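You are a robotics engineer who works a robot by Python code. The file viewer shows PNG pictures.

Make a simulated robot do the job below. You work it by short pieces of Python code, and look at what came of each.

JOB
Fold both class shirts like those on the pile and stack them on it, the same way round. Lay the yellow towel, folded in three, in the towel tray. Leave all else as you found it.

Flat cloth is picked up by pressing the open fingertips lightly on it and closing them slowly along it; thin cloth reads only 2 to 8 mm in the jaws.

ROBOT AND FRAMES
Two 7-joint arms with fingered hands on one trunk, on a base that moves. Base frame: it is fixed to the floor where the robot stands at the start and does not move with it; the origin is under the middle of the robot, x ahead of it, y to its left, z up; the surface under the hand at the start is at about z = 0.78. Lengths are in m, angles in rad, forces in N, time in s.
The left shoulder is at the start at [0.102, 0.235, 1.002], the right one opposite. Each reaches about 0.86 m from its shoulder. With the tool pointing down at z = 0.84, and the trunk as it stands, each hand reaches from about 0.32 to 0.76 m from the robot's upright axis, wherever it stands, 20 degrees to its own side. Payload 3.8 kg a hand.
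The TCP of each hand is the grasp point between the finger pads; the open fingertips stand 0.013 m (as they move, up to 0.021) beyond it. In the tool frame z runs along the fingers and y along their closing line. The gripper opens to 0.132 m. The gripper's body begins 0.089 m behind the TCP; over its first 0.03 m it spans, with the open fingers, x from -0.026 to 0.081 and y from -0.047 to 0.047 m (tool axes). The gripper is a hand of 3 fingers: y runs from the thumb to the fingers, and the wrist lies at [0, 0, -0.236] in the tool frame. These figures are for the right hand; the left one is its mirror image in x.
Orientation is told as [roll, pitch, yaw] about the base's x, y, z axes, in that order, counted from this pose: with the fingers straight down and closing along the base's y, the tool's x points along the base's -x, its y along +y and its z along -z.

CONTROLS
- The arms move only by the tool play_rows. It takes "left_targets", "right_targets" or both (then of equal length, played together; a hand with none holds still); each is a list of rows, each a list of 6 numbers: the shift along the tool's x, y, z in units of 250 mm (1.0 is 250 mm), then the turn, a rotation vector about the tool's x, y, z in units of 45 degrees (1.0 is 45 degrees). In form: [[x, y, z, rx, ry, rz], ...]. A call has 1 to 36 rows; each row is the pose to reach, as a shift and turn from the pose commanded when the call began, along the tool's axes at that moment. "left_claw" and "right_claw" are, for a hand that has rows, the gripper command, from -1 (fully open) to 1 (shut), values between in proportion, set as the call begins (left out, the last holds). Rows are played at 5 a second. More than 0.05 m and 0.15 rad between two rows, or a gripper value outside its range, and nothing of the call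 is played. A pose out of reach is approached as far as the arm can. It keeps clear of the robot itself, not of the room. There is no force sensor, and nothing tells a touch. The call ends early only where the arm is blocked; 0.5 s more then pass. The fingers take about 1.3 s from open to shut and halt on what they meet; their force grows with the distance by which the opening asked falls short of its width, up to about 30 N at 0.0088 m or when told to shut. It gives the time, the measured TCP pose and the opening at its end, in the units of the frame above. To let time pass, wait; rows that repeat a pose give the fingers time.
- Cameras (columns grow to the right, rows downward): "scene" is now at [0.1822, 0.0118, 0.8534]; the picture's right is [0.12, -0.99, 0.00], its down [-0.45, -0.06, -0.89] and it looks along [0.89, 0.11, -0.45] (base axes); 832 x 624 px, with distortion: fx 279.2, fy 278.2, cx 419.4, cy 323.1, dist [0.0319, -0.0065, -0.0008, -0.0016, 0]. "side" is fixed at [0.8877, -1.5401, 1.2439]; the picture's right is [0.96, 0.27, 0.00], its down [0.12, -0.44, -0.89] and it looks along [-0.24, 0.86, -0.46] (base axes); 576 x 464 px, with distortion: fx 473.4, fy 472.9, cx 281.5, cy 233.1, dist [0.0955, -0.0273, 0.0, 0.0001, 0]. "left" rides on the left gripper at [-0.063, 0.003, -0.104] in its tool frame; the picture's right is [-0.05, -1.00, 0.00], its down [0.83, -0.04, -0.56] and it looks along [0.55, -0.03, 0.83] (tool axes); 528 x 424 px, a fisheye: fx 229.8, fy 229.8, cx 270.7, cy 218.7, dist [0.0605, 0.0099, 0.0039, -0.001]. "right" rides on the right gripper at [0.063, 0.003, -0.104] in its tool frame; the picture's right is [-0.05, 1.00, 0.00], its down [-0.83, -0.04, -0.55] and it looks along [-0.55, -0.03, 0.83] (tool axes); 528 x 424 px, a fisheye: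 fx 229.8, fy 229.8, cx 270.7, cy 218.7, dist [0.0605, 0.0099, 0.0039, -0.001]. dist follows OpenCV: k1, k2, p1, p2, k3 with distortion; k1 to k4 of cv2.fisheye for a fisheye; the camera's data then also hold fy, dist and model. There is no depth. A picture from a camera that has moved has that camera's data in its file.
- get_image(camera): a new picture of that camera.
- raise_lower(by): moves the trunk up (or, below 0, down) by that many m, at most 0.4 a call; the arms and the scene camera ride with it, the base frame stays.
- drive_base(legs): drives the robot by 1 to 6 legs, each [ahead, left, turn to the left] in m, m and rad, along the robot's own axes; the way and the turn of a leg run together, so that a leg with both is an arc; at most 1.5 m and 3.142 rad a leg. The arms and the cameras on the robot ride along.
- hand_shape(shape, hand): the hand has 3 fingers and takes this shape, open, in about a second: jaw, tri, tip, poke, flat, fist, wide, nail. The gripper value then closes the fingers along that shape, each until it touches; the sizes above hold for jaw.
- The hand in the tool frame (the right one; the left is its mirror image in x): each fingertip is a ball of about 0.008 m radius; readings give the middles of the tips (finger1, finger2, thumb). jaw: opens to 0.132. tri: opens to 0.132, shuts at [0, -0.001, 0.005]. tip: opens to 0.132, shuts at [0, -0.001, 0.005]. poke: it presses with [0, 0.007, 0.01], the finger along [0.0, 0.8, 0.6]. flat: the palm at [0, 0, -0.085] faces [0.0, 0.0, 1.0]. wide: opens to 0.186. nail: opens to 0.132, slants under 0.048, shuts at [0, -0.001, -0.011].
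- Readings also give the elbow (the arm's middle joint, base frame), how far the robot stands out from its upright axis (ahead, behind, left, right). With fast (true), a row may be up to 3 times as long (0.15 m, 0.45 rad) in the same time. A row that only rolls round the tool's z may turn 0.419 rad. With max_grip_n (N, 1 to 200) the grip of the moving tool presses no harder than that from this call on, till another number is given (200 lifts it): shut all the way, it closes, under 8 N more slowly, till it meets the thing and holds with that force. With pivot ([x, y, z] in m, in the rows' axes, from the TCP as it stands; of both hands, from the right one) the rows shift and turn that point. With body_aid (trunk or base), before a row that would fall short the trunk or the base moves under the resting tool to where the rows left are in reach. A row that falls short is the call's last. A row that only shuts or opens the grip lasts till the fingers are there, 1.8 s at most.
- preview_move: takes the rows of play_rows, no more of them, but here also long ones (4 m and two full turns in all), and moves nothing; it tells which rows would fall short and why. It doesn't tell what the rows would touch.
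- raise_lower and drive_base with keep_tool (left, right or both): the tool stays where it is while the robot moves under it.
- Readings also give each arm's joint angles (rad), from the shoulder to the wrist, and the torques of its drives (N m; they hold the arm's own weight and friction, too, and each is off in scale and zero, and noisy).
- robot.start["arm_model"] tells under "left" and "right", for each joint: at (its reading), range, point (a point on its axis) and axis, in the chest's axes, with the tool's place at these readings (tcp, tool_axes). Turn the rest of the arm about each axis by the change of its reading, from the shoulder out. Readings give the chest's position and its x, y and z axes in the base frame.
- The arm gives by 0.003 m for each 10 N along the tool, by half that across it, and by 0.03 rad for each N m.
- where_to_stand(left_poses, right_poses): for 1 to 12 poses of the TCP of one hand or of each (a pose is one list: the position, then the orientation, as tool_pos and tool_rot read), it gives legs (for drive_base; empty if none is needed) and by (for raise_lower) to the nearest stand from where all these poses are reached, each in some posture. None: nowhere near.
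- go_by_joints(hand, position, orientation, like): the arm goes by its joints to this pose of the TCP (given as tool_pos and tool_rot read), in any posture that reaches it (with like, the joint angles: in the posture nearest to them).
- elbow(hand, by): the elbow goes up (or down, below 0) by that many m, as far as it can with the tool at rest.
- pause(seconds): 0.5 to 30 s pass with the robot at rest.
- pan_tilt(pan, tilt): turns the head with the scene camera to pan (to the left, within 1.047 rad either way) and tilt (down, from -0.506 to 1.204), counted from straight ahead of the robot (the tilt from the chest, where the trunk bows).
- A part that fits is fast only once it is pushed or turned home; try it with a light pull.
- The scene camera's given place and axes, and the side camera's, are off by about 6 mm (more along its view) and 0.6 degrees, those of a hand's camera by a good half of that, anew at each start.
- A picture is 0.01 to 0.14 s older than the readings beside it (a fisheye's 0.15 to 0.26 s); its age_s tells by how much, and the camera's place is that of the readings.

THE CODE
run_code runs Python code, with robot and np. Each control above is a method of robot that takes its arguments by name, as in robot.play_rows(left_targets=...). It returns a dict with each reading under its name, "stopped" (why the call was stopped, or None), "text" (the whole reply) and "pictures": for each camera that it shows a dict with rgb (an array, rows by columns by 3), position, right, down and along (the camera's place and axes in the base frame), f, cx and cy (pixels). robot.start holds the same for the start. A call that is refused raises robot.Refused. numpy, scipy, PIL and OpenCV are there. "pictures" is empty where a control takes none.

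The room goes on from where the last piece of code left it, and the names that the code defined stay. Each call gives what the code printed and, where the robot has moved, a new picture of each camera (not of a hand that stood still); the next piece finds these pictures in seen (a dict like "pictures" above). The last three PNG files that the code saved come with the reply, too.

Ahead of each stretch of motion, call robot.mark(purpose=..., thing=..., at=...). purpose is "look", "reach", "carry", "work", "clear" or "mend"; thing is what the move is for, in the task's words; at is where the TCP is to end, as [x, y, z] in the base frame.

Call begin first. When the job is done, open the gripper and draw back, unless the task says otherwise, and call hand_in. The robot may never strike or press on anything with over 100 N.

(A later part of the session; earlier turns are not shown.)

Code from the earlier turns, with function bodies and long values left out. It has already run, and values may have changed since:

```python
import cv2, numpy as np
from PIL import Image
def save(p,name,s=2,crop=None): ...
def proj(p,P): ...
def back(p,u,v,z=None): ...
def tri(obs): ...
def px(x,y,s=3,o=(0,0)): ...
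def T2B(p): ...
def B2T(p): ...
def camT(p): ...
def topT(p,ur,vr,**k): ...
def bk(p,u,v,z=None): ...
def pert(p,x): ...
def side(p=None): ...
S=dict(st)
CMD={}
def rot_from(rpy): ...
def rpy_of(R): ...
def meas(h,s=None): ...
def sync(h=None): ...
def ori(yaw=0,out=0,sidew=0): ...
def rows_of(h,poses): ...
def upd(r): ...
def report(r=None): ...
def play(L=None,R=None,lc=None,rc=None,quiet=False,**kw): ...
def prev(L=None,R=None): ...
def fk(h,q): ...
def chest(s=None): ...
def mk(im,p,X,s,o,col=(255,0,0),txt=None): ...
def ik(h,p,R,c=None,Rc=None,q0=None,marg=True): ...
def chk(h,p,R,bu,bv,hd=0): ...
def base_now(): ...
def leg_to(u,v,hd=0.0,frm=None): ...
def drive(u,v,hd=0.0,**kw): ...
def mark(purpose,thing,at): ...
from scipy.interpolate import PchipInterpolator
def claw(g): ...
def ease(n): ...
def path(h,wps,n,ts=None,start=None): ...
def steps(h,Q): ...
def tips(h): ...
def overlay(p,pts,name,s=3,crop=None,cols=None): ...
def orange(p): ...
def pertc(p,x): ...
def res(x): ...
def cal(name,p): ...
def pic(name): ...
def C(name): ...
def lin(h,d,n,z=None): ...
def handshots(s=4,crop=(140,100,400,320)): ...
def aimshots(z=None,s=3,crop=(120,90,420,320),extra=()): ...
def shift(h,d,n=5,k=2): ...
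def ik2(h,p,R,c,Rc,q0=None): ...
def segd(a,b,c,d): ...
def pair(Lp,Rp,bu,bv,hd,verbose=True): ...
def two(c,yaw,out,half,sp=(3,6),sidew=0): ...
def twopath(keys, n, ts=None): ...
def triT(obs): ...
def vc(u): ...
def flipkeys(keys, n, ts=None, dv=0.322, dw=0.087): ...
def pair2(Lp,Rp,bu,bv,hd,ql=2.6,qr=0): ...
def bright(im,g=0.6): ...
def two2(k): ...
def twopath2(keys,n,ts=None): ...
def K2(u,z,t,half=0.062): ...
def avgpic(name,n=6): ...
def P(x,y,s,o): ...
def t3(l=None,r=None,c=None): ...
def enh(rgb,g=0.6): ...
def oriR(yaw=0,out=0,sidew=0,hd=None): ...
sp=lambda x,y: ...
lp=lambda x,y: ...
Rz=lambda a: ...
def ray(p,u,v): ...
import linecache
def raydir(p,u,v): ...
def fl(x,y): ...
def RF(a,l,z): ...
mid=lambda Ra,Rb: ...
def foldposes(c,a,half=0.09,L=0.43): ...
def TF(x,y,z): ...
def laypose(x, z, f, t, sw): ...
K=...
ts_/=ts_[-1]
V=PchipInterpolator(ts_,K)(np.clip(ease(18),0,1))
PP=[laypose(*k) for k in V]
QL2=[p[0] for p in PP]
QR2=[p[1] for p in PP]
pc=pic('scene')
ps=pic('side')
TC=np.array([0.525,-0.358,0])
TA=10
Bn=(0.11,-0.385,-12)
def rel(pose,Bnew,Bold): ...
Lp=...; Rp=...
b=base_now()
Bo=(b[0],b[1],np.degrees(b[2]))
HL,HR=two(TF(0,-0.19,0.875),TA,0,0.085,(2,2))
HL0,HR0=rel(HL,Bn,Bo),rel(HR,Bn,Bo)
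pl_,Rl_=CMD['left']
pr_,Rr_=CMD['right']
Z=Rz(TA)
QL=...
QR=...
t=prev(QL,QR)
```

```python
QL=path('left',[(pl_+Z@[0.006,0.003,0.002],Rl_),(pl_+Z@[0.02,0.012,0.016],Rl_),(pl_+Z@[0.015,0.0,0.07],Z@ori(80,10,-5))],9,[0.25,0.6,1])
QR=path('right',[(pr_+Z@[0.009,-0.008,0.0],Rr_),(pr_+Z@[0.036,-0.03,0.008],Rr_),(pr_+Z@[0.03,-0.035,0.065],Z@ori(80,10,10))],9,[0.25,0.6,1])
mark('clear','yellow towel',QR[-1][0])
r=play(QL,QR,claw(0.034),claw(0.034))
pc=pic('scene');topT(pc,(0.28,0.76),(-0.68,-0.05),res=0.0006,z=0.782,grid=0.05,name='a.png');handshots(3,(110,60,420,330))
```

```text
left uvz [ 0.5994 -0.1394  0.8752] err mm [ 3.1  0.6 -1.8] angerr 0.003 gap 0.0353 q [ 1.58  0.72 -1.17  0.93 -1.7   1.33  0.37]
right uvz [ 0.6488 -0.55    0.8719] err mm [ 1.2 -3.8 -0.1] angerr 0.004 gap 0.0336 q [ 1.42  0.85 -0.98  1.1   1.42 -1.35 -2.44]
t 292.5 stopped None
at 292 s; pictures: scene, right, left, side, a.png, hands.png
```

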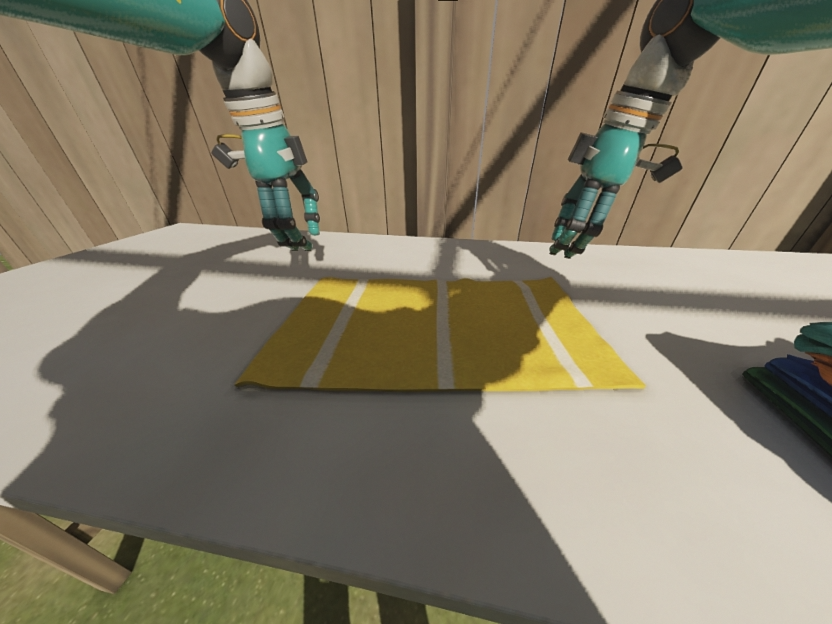

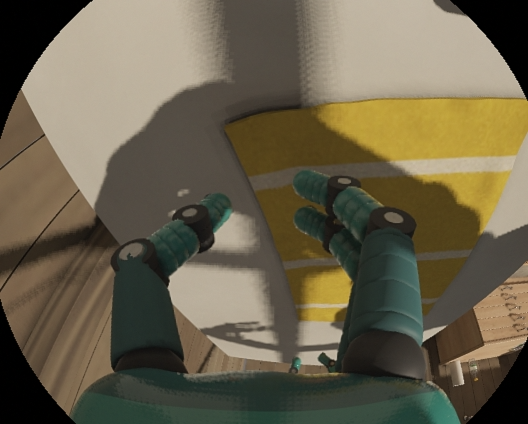

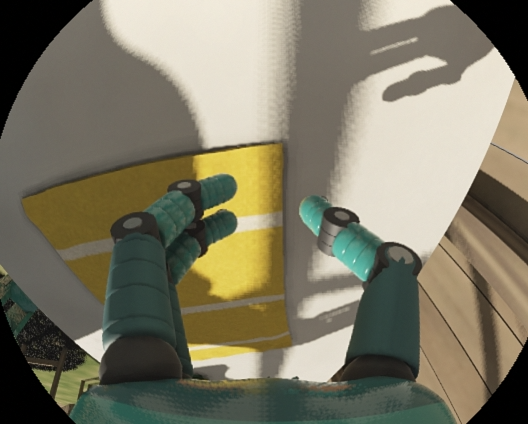

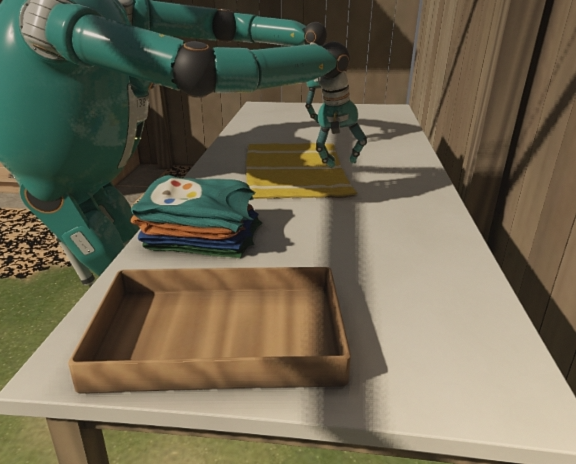

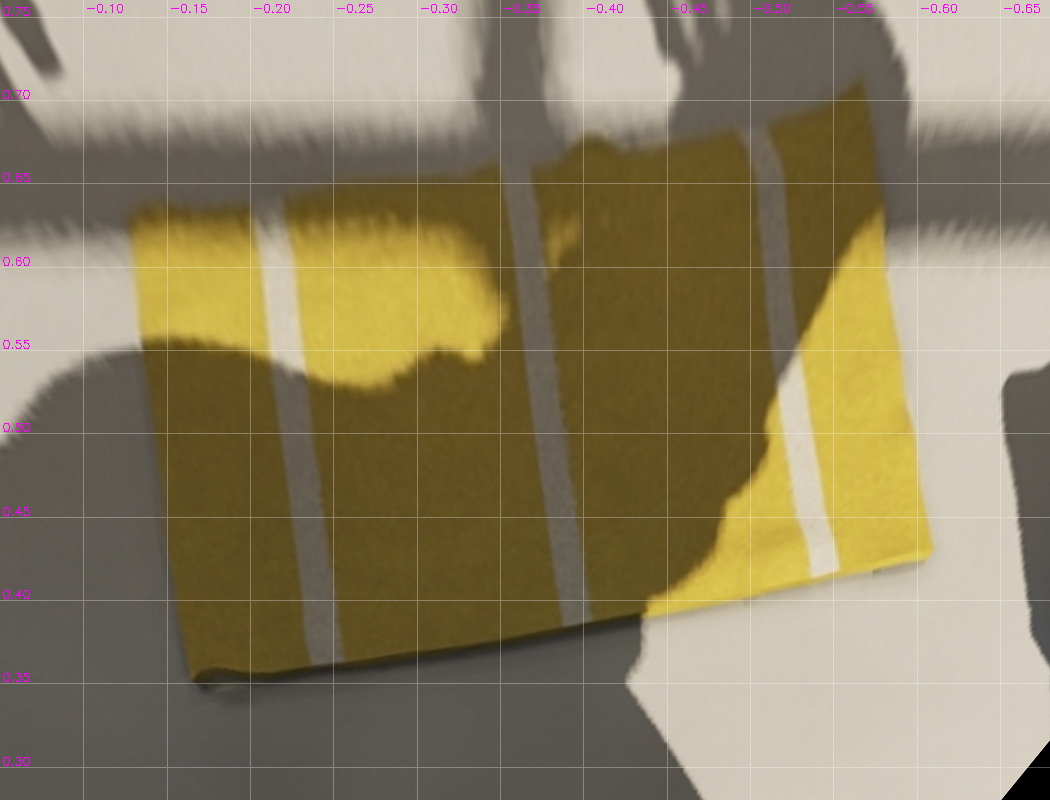

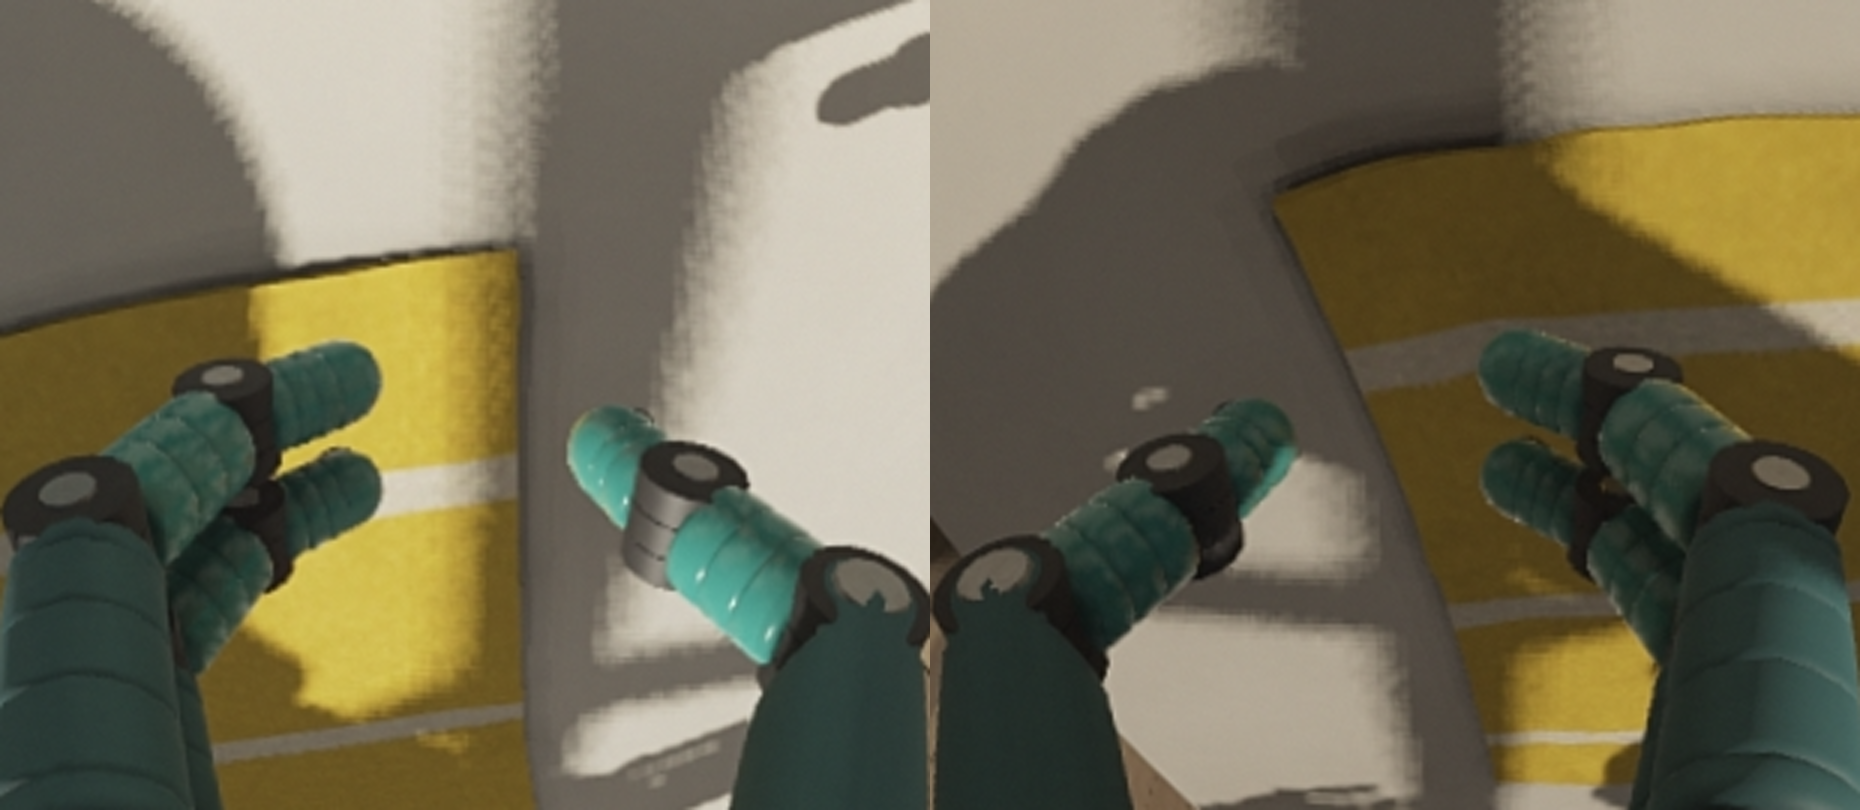

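```python
pl=pic('left');pr=pic('right');ps=pic('side');pc=pic('scene')
print('far right',triT([(pr,224,127),(pc,556,277.5),(ps,354,194)]))
print('far left',triT([(pl,282,143.5),(pc,318,279)]))
print('near left',triT([(pl,23,198),(pc,235,383)]))
print('near right',bk(pc,646,386,0.785))
a=topT(pl,(0.30,0.74),(-0.36,-0.08),res=0.0005,z=0.785,grid=0.02);b=topT(pr,(0.30,0.74),(-0.66,-0.38),res=0.0005,z=0.785,grid=0.02)
Image.fromarray(np.hstack([a,b])).save('a.png')
save(ps,'b.png',4,(60,250,370,400))
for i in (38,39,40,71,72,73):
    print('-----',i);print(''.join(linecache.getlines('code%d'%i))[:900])
```

```text
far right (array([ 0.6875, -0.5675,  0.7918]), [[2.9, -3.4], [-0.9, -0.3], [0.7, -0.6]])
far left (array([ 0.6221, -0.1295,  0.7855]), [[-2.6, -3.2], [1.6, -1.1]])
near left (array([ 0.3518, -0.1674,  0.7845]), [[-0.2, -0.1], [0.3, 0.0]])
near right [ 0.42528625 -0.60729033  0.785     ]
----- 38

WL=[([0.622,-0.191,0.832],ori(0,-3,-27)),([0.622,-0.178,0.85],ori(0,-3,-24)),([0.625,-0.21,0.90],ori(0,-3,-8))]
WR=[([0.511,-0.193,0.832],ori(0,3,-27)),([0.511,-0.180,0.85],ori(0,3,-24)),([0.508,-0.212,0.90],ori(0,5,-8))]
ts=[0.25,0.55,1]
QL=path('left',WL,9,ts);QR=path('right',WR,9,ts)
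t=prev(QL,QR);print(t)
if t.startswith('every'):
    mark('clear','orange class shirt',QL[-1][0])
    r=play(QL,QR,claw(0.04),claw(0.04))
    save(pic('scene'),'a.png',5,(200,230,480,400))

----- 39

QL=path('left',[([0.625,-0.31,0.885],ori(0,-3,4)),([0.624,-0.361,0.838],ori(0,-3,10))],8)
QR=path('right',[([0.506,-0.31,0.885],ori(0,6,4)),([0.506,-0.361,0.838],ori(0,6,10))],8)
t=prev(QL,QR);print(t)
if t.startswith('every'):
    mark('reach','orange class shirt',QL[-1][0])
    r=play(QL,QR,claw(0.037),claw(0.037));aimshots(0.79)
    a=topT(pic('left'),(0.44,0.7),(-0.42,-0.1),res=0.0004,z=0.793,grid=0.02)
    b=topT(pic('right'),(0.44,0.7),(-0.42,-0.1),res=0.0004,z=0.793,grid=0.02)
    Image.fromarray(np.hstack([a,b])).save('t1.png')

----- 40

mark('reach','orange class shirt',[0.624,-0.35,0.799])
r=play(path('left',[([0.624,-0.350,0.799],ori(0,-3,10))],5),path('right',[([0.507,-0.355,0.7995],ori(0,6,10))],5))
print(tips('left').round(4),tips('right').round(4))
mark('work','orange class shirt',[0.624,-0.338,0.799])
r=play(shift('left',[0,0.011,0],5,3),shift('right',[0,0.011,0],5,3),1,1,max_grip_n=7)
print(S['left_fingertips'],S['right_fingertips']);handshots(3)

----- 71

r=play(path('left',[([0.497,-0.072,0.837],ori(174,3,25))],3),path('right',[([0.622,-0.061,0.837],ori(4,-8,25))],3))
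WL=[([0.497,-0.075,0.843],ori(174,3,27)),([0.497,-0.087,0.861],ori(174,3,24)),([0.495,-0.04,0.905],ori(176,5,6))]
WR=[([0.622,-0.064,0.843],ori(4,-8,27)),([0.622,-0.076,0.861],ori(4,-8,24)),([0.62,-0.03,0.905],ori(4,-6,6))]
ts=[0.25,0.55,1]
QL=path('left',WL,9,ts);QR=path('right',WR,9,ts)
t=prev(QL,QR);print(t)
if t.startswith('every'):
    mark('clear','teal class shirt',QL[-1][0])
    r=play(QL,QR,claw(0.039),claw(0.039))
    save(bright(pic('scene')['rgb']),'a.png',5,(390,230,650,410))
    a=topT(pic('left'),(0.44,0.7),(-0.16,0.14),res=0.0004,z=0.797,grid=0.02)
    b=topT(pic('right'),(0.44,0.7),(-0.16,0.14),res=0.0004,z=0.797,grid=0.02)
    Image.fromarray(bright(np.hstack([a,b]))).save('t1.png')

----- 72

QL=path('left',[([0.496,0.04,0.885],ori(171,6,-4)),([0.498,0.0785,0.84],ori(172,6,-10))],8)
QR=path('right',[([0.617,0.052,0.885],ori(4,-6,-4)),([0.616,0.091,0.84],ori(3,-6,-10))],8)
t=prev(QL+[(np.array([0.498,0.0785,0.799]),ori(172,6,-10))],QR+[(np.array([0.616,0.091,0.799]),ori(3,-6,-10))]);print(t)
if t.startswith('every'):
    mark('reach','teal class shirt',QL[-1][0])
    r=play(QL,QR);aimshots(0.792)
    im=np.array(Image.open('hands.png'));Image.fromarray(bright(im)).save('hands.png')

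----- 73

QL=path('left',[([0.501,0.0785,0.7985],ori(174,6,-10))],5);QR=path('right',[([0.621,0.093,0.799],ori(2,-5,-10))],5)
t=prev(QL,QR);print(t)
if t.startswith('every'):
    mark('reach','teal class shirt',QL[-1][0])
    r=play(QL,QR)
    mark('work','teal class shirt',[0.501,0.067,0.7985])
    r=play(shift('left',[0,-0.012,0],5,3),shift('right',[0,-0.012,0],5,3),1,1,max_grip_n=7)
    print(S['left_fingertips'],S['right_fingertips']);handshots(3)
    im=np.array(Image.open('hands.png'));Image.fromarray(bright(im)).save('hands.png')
at 292 s; pictures: a.png, b.png
```

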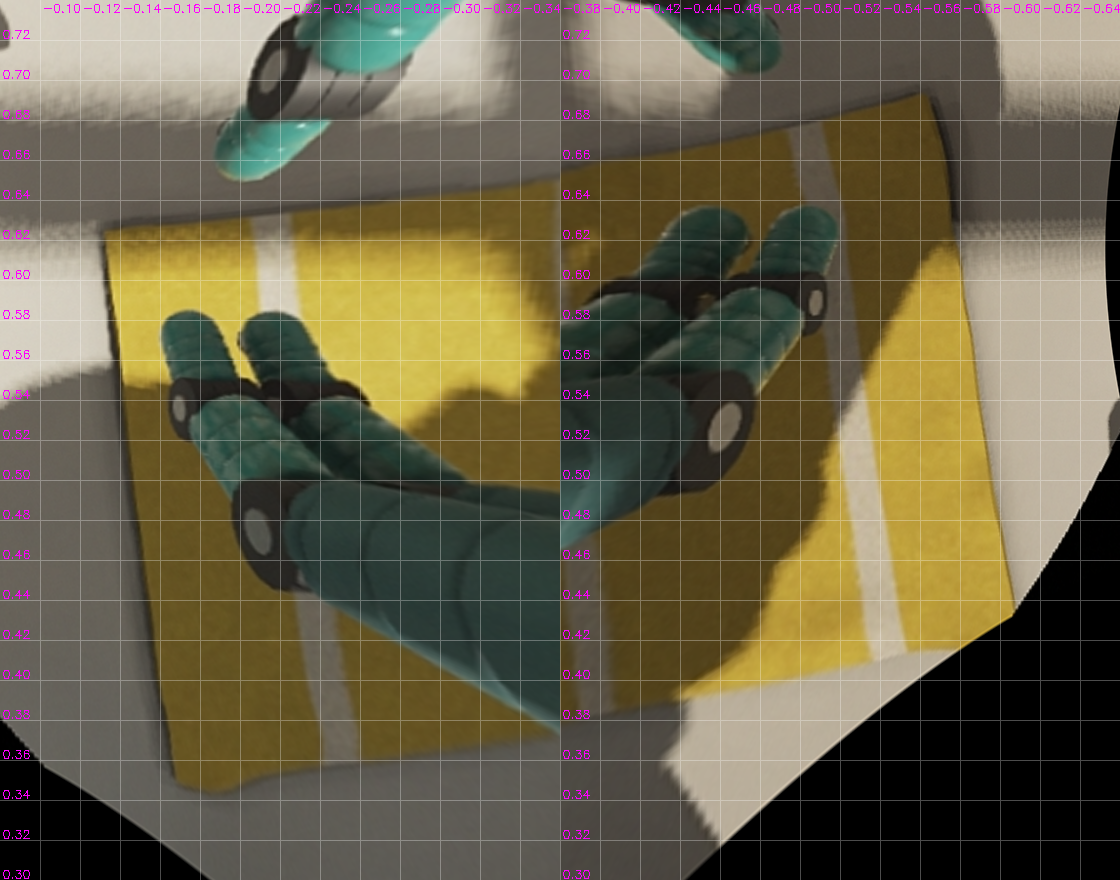

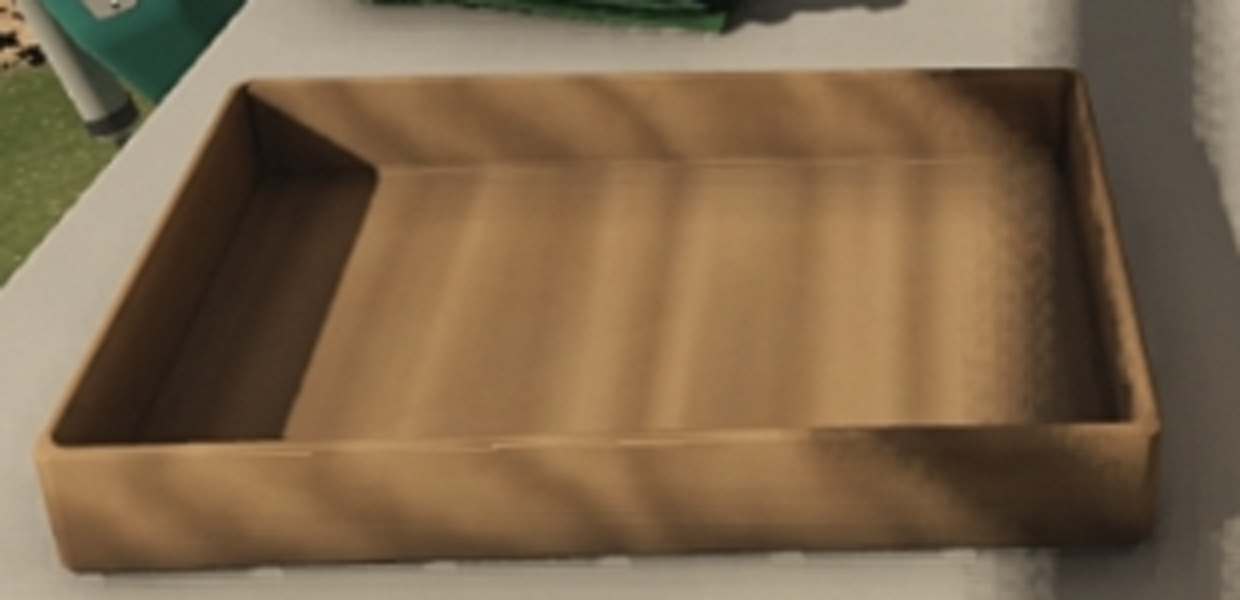

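```python
TC=np.array([0.523,-0.368,0]);TA=8.7
Bn=(0.11,-0.385,-12)
for s,(Lp,Rp) in foldposes(TC,TA,0.088,0.43): pair(Lp,Rp,*Bn)
HL,HR=two(TF(0,-0.18,0.87),TA,0,0.088,(1,1))
b=base_now();Bo=(b[0],b[1],np.degrees(b[2]))
HL0,HR0=rel(HL,Bn,Bo),rel(HR,Bn,Bo)
QL=path('left',[HL0],12);QR=path('right',[HR0],12)
t=prev(QL,QR);print(steps('left',QL),steps('right',QR),t[:100])
if t.startswith('every'):
    mark('reach','yellow towel',TF(-0.088,-0.1965,0.825))
    r=play(QL,QR)
    r=drive(Bn[0],Bn[1],np.radians(Bn[2]))
    GL,GR=two(TF(0,-0.1965,0.825),TA,0,0.088,(1,1))
    QL=path('left',[GL],4);QR=path('right',[GR],4)
    t=prev(QL,QR);print(t[:100])
    if t.startswith('every'):
        r=play(QL,QR);aimshots(0.785)
```

```text
ep 0.000 0.000 marg L j6 0.58 R j4 0.46 arms 0.179 head 0.218
   ep 0.000 0.000 marg L j6 0.50 R j6 0.46 arms 0.183 head 0.175
   ep 0.000 0.000 marg L j4 0.64 R j2 0.37 arms 0.183 head 0.153
   ep 0.000 0.000 marg L j4 0.57 R j2 0.13 arms 0.174 head 0.129
   ep 0.000 0.000 marg L j6 0.45 R j6 0.55 arms 0.183 head 0.183
   ep 0.000 0.000 marg L j6 0.37 R j4 0.48 arms 0.183 head 0.200
(np.float64(0.0279), 0.116) (np.float64(0.0326), 0.114) every row is in reach
left fingertips at the last pose, as now bent (base frame): [[0.561, -0.266, 0
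left uvz [ 0.5131 -0.3801  0.8696] err mm [ 1.4 -0.3 -0.4] angerr 0.002 gap 0.0353 q [ 1.71  0.35 -1.28  1.04 -1.66  1.51 -0.17]
right uvz [ 0.3614 -0.4717  0.8699] err mm [ 0.8 -1.7 -0.1] angerr 0.005 gap 0.0336 q [ 1.33  0.84 -1.05  2.11  1.33 -1.7  -0.44]
t 295.2 stopped None
base [ 0.1151 -0.3854 -0.2104] stopped None
every row is in reach
left fingertips at the last pose, as now bent (base frame): [[0.723, -0.411, 0
left uvz [ 0.6394 -0.5497  0.8253] err mm [-0.3 -0.8  0.3] angerr 0.004 gap 0.0353 q [ 1.67  0.25 -1.31  0.89 -1.68  1.44 -0.23]
right uvz [ 0.4647 -0.577   0.8252] err mm [-1.  -1.4  0.2] angerr 0.006 gap 0.0336 q [ 1.25  0.86 -1.1   2.07  1.23 -1.62 -0.52]
t 298.3 stopped None
at 298 s; pictures: scene, right, left, side, hands.png
```

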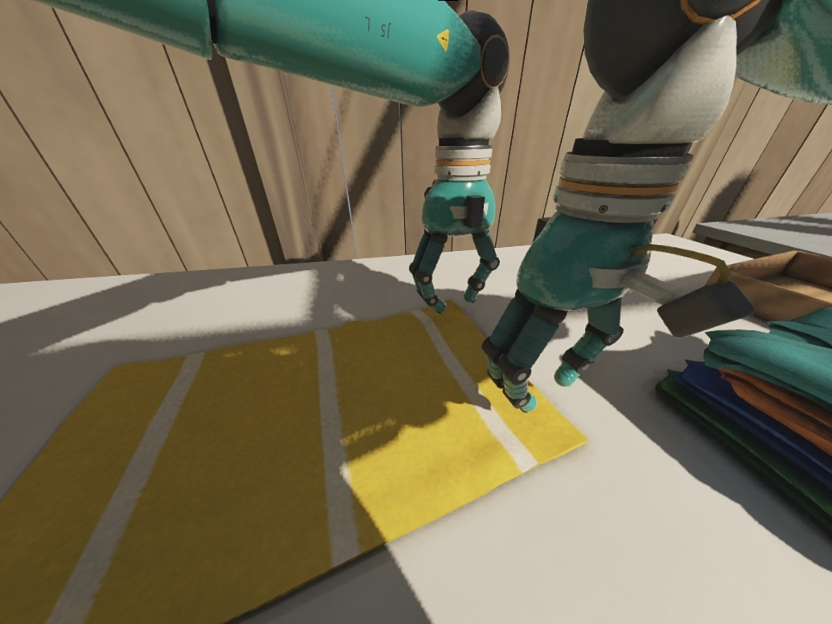

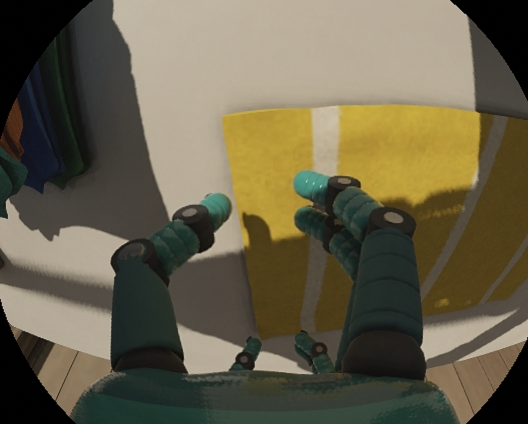

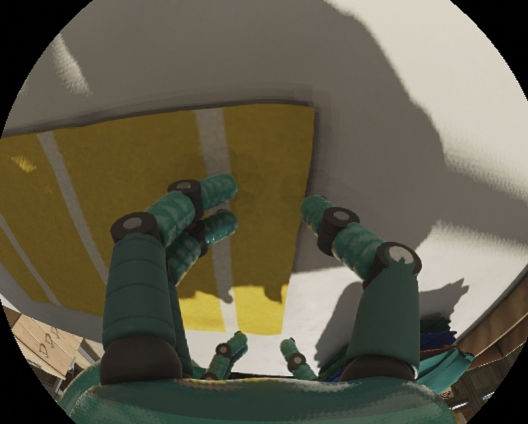

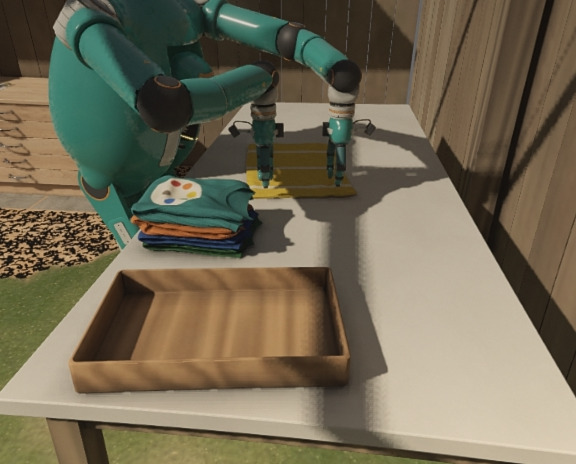

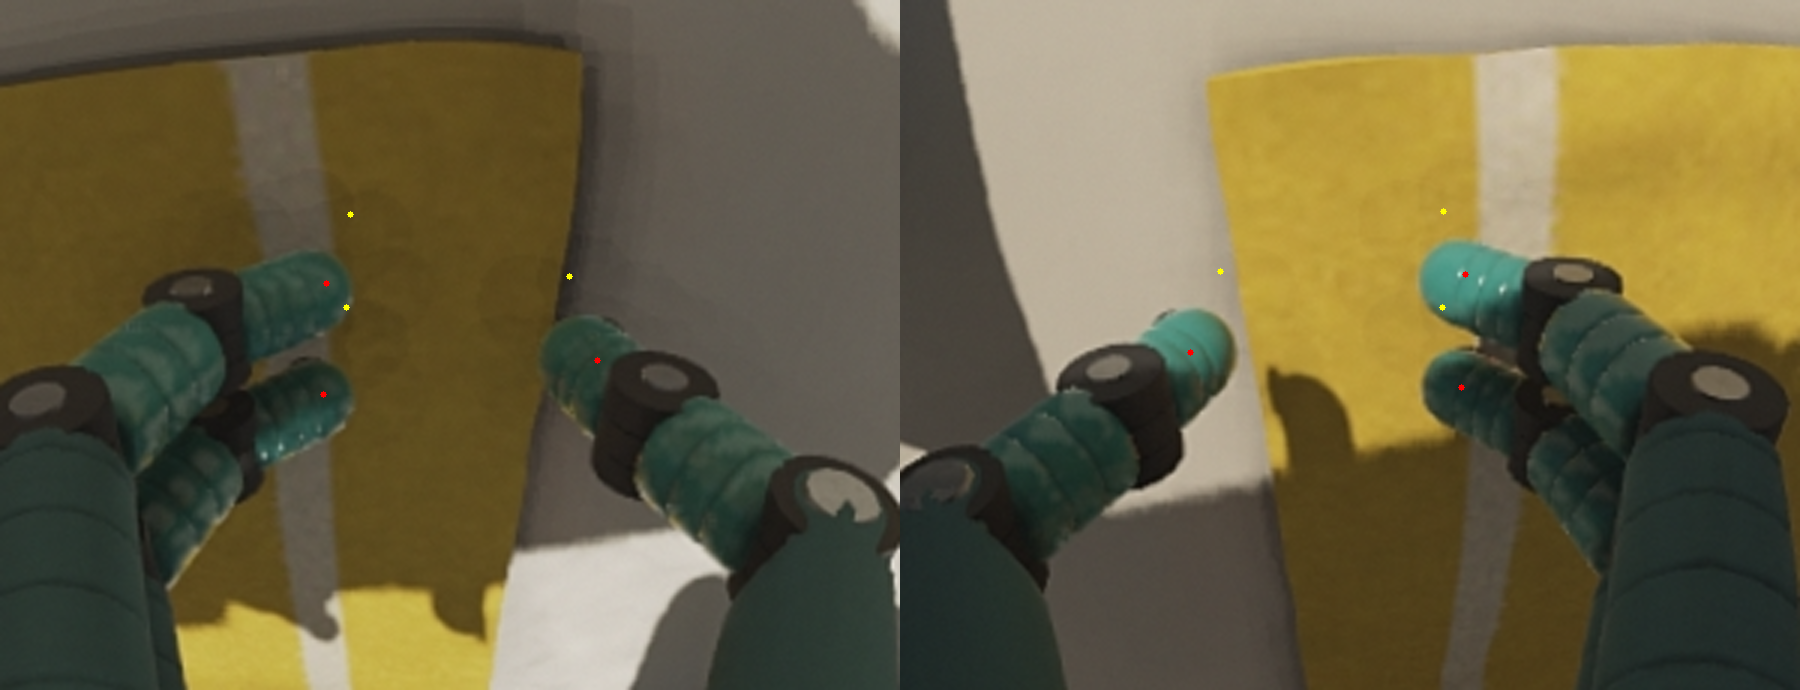

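```python
Z=Rz(TA)
GL2=(GL[0]+Z@[0,0.0025,0],GL[1]);GR2=(GR[0]+Z@[0,0.004,0],GR[1]);GL2[0][2]=GR2[0][2]=0.7945
r=play(path('left',[GL2],4),path('right',[GR2],4))
print(tips('left').round(4),tips('right').round(4))
mark('work','yellow towel',GR2[0]+Z@[0,0.014,0])
r=play(shift('left',Z@[0,0.014,0],5,2),shift('right',Z@[0,0.014,0],5,2),1,1,max_grip_n=7)
print(S['left_fingertips'],S['right_fingertips']);handshots(3)
```

```text
left uvz [ 0.6395 -0.5451  0.797 ] err mm [0.2 1.4 2.5] angerr 0.003 gap 0.0356 q [ 1.63  0.22 -1.33  0.85 -1.7   1.4  -0.25]
right uvz [ 0.4651 -0.5725  0.7965] err mm [-0.  -0.9  2. ] angerr 0.003 gap 0.0337 q [ 1.22  0.82 -1.14  2.03  1.17 -1.58 -0.52]
t 299.6 stopped None
[[ 0.6476 -0.5187  0.7917]
 [ 0.6247 -0.522   0.7919]
 [ 0.6427 -0.5707  0.7934]] [[ 0.45   -0.5512  0.7906]
 [ 0.4738 -0.5472  0.7917]
 [ 0.4689 -0.5987  0.7927]]
left uvz [ 0.6357 -0.5315  0.7989] err mm [-1.5  1.1  4.4] angerr 0.001 gap 0.0001 q [ 1.62  0.29 -1.33  0.95 -1.71  1.4  -0.21]
right uvz [ 0.4627 -0.5546  0.7978] err mm [-0.3  3.2  3.3] angerr 0.008 gap 0.0002 q [ 1.22  0.79 -1.14  2.03  1.15 -1.59 -0.49]
t 301.1 stopped None
[[-0.0118, 0.0107, 0.0055], [0.0118, 0.0099, 0.0059], [0.0005, -0.011, 0.0053]] [[0.0124, 0.0092, 0.0062], [-0.0114, 0.0094, 0.0071], [-0.0001, -0.0104, 0.0055]]
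at 302 s; pictures: scene, right, left, side, hands.png
```

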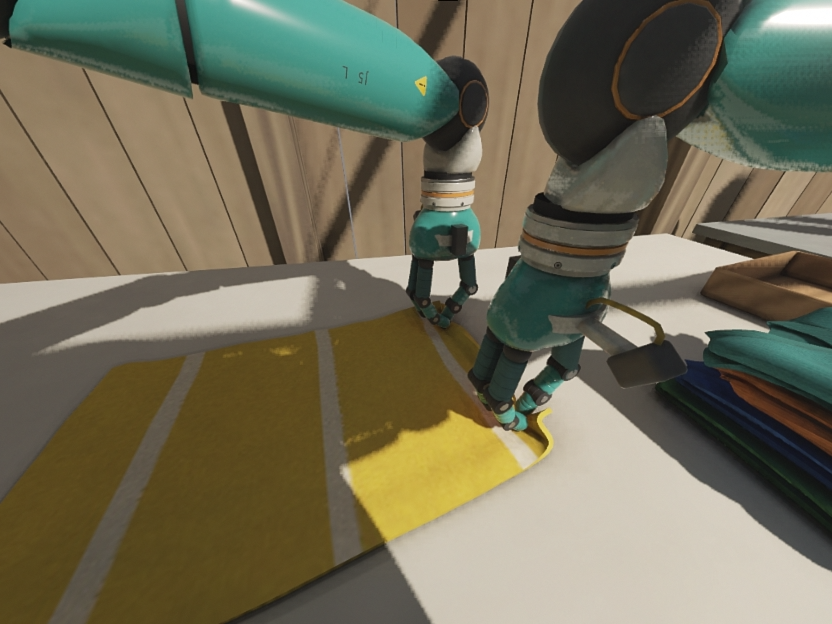

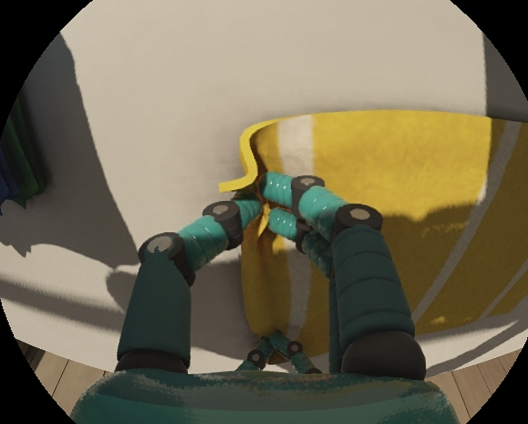

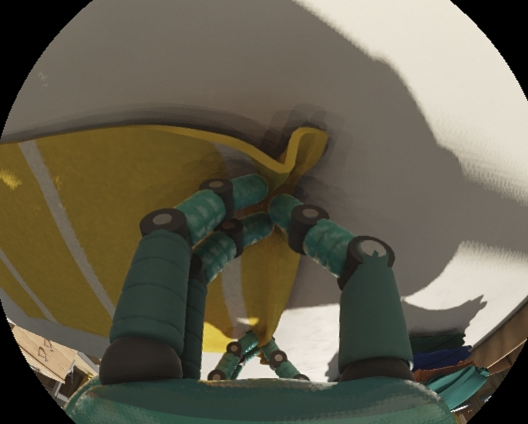

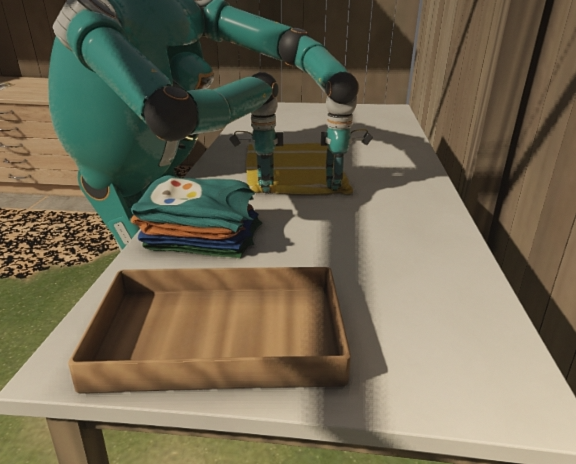

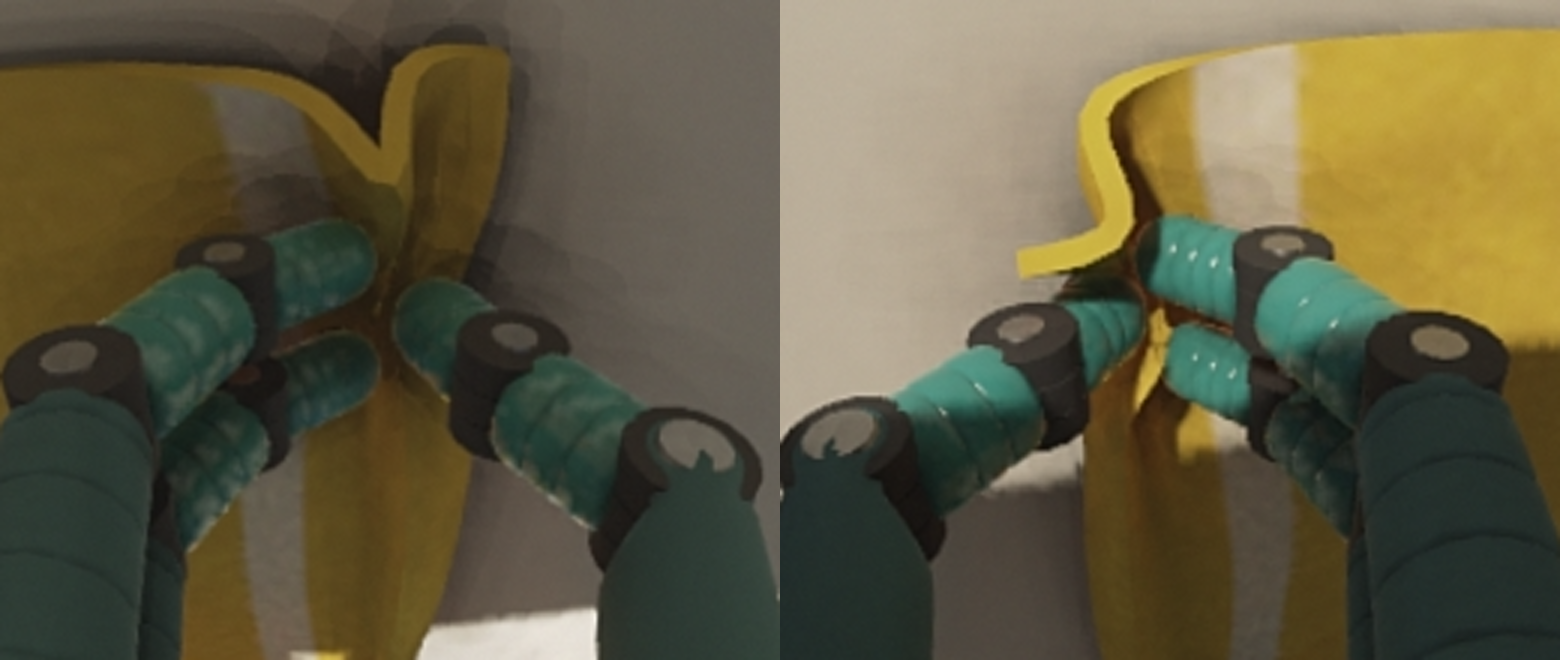

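```python
def KT(y,z,t,half=0.088,x=0.0): return [*TF(x,y,z),TA,t,half,1,1]
c0=(CMD['left'][0]+CMD['right'][0])/2;print(Z.T@(c0-TC))
keys=[[*c0,TA,0,0.088,1,1],KT(-0.178,0.803,0),KT(-0.170,0.835,0),KT(-0.133,0.876,-4),KT(-0.078,0.893,-10),KT(-0.02,0.868,-17),KT(0.012,0.833,-21),KT(0.024,0.813,-23)]
QL,QR=twopath(keys,17,[0.07,0.17,0.34,0.52,0.72,0.89,1])
t=prev(QL,QR);print(steps('left',QL),t[:100])
if t.startswith('every'):
    mark('work','yellow towel',QR[-1][0])
    r=play(QL,QR,1,1,max_grip_n=20)
    handshots(3,(110,60,420,330))
    pl=pic('left');pr=pic('right')
    a=topT(pl,(0.34,0.72),(-0.50,-0.22),res=0.0005,z=0.79,grid=0.02);b=topT(pr,(0.34,0.72),(-0.50,-0.22),res=0.0005,z=0.79,grid=0.02)
    Image.fromarray(enh(np.hstack([a,b]),0.8)).save('a.png')
```

```text
[ 2.98629482e-17 -1.79250000e-01  7.94500000e-01]
(np.float64(0.0258), 0.05) every row is in reach
left fingertips at the last pose, as now bent (base frame): [[0.661, -0.22, 0.
left uvz [ 0.6063 -0.3315  0.814 ] err mm [-0.1 -0.5  1. ] angerr 0.002 gap 0.0001 q [ 1.18  1.14 -1.12  1.88 -1.71  1.01 -0.26]
right uvz [ 0.4323 -0.3567  0.8133] err mm [-0.1  0.9  0.3] angerr 0.006 gap 0.0002 q [ 1.74  0.   -1.54  1.53  1.37 -1.74 -0.02]
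t 306.0 stopped None
at 306 s; pictures: scene, right, left, side, hands.png, a.png
```

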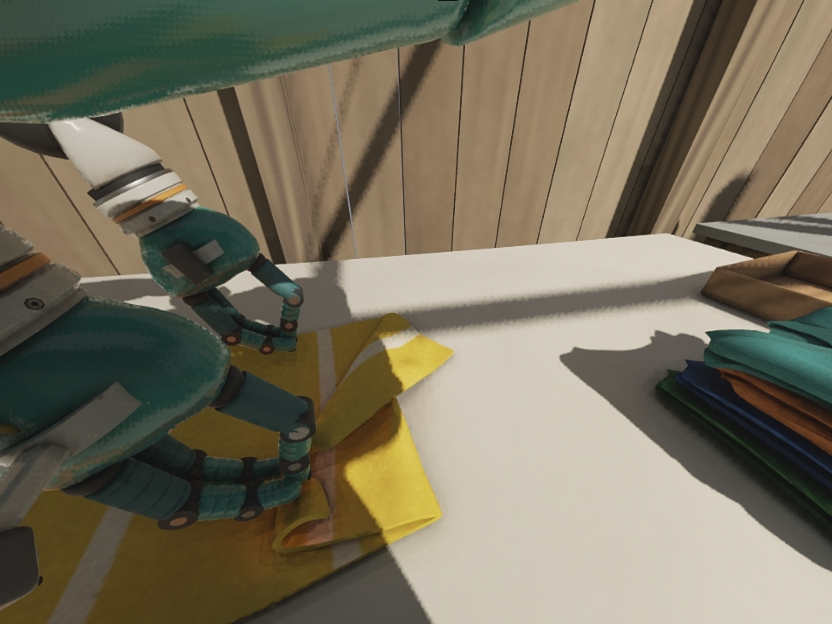

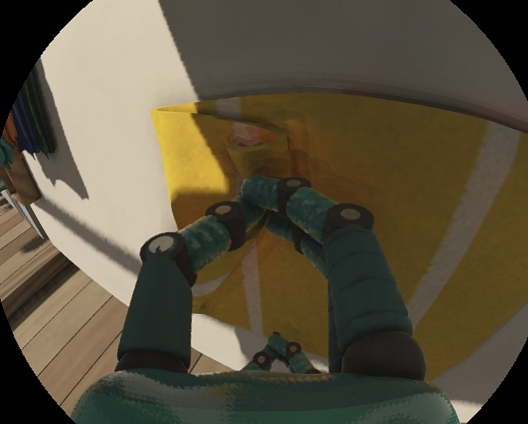

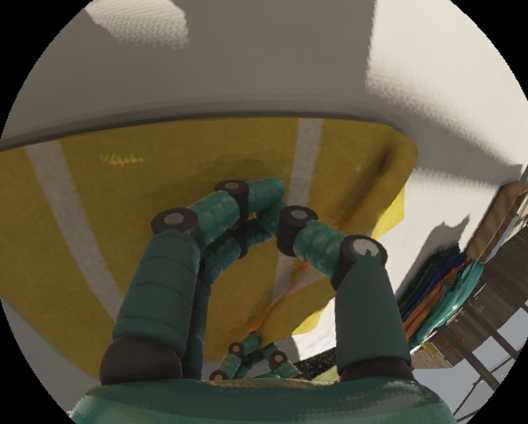

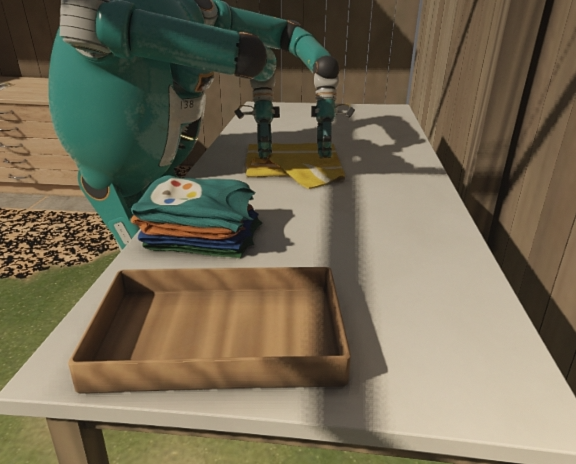

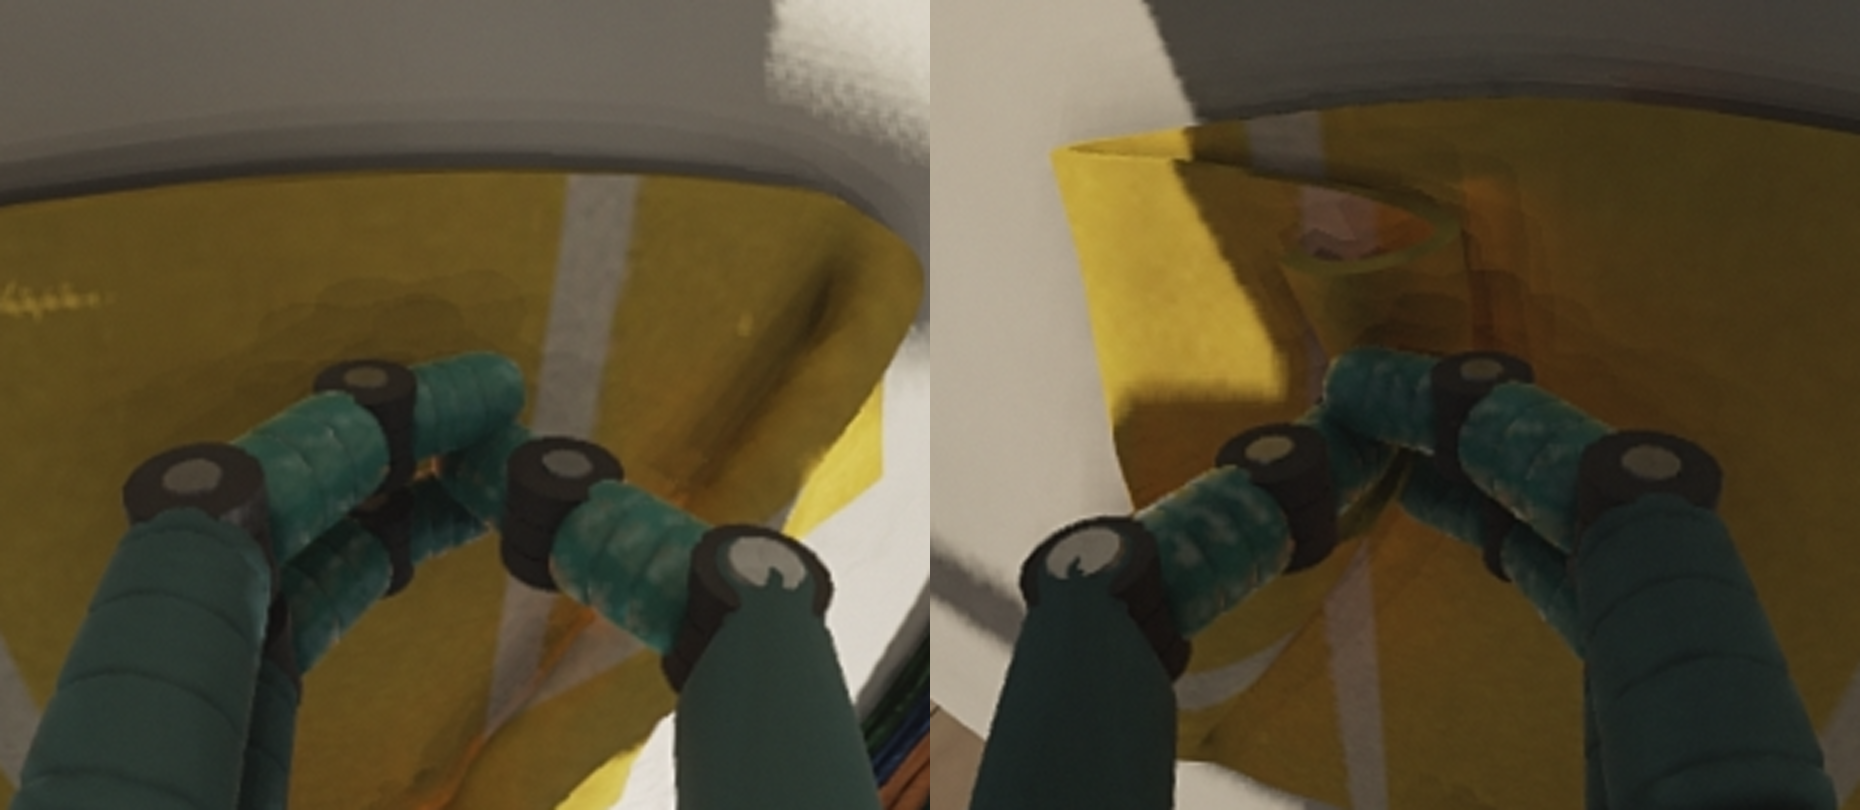

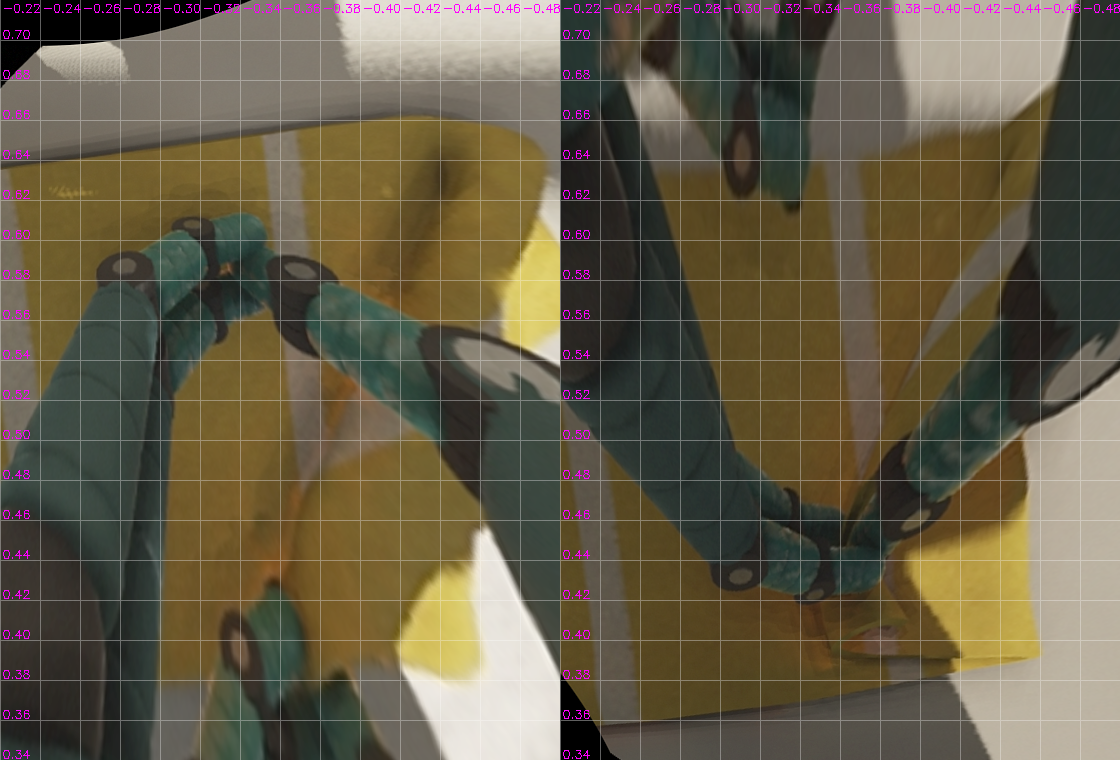

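```python
pc=avgpic('scene',3);ps=avgpic('side',3);pl=pic('left')
save(enh(pc['rgb'],0.8),'a.png',4,(250,290,490,570));save(enh(ps['rgb'],0.8),'b.png',9,(235,135,360,200))
print('corner',triT([(pc,454,352),(ps,307.5,188)]))
print(triT([(pc,454,352),(ps,307.5,188),(pl,404,219)]))
topT(pc,(0.36,0.72),(-0.58,-0.30),res=0.0004,z=0.787,grid=0.02,name='c.png');
```

```text
corner (array([ 0.5681, -0.5284,  0.7842]), [[-0.1, -0.2], [-0.1, 0.1]])
(array([ 0.5676, -0.5291,  0.7855]), [[0.6, -0.8], [-0.3, -0.3], [-1.1, -0.9]])
at 306 s; pictures: a.png, b.png, c.png
```

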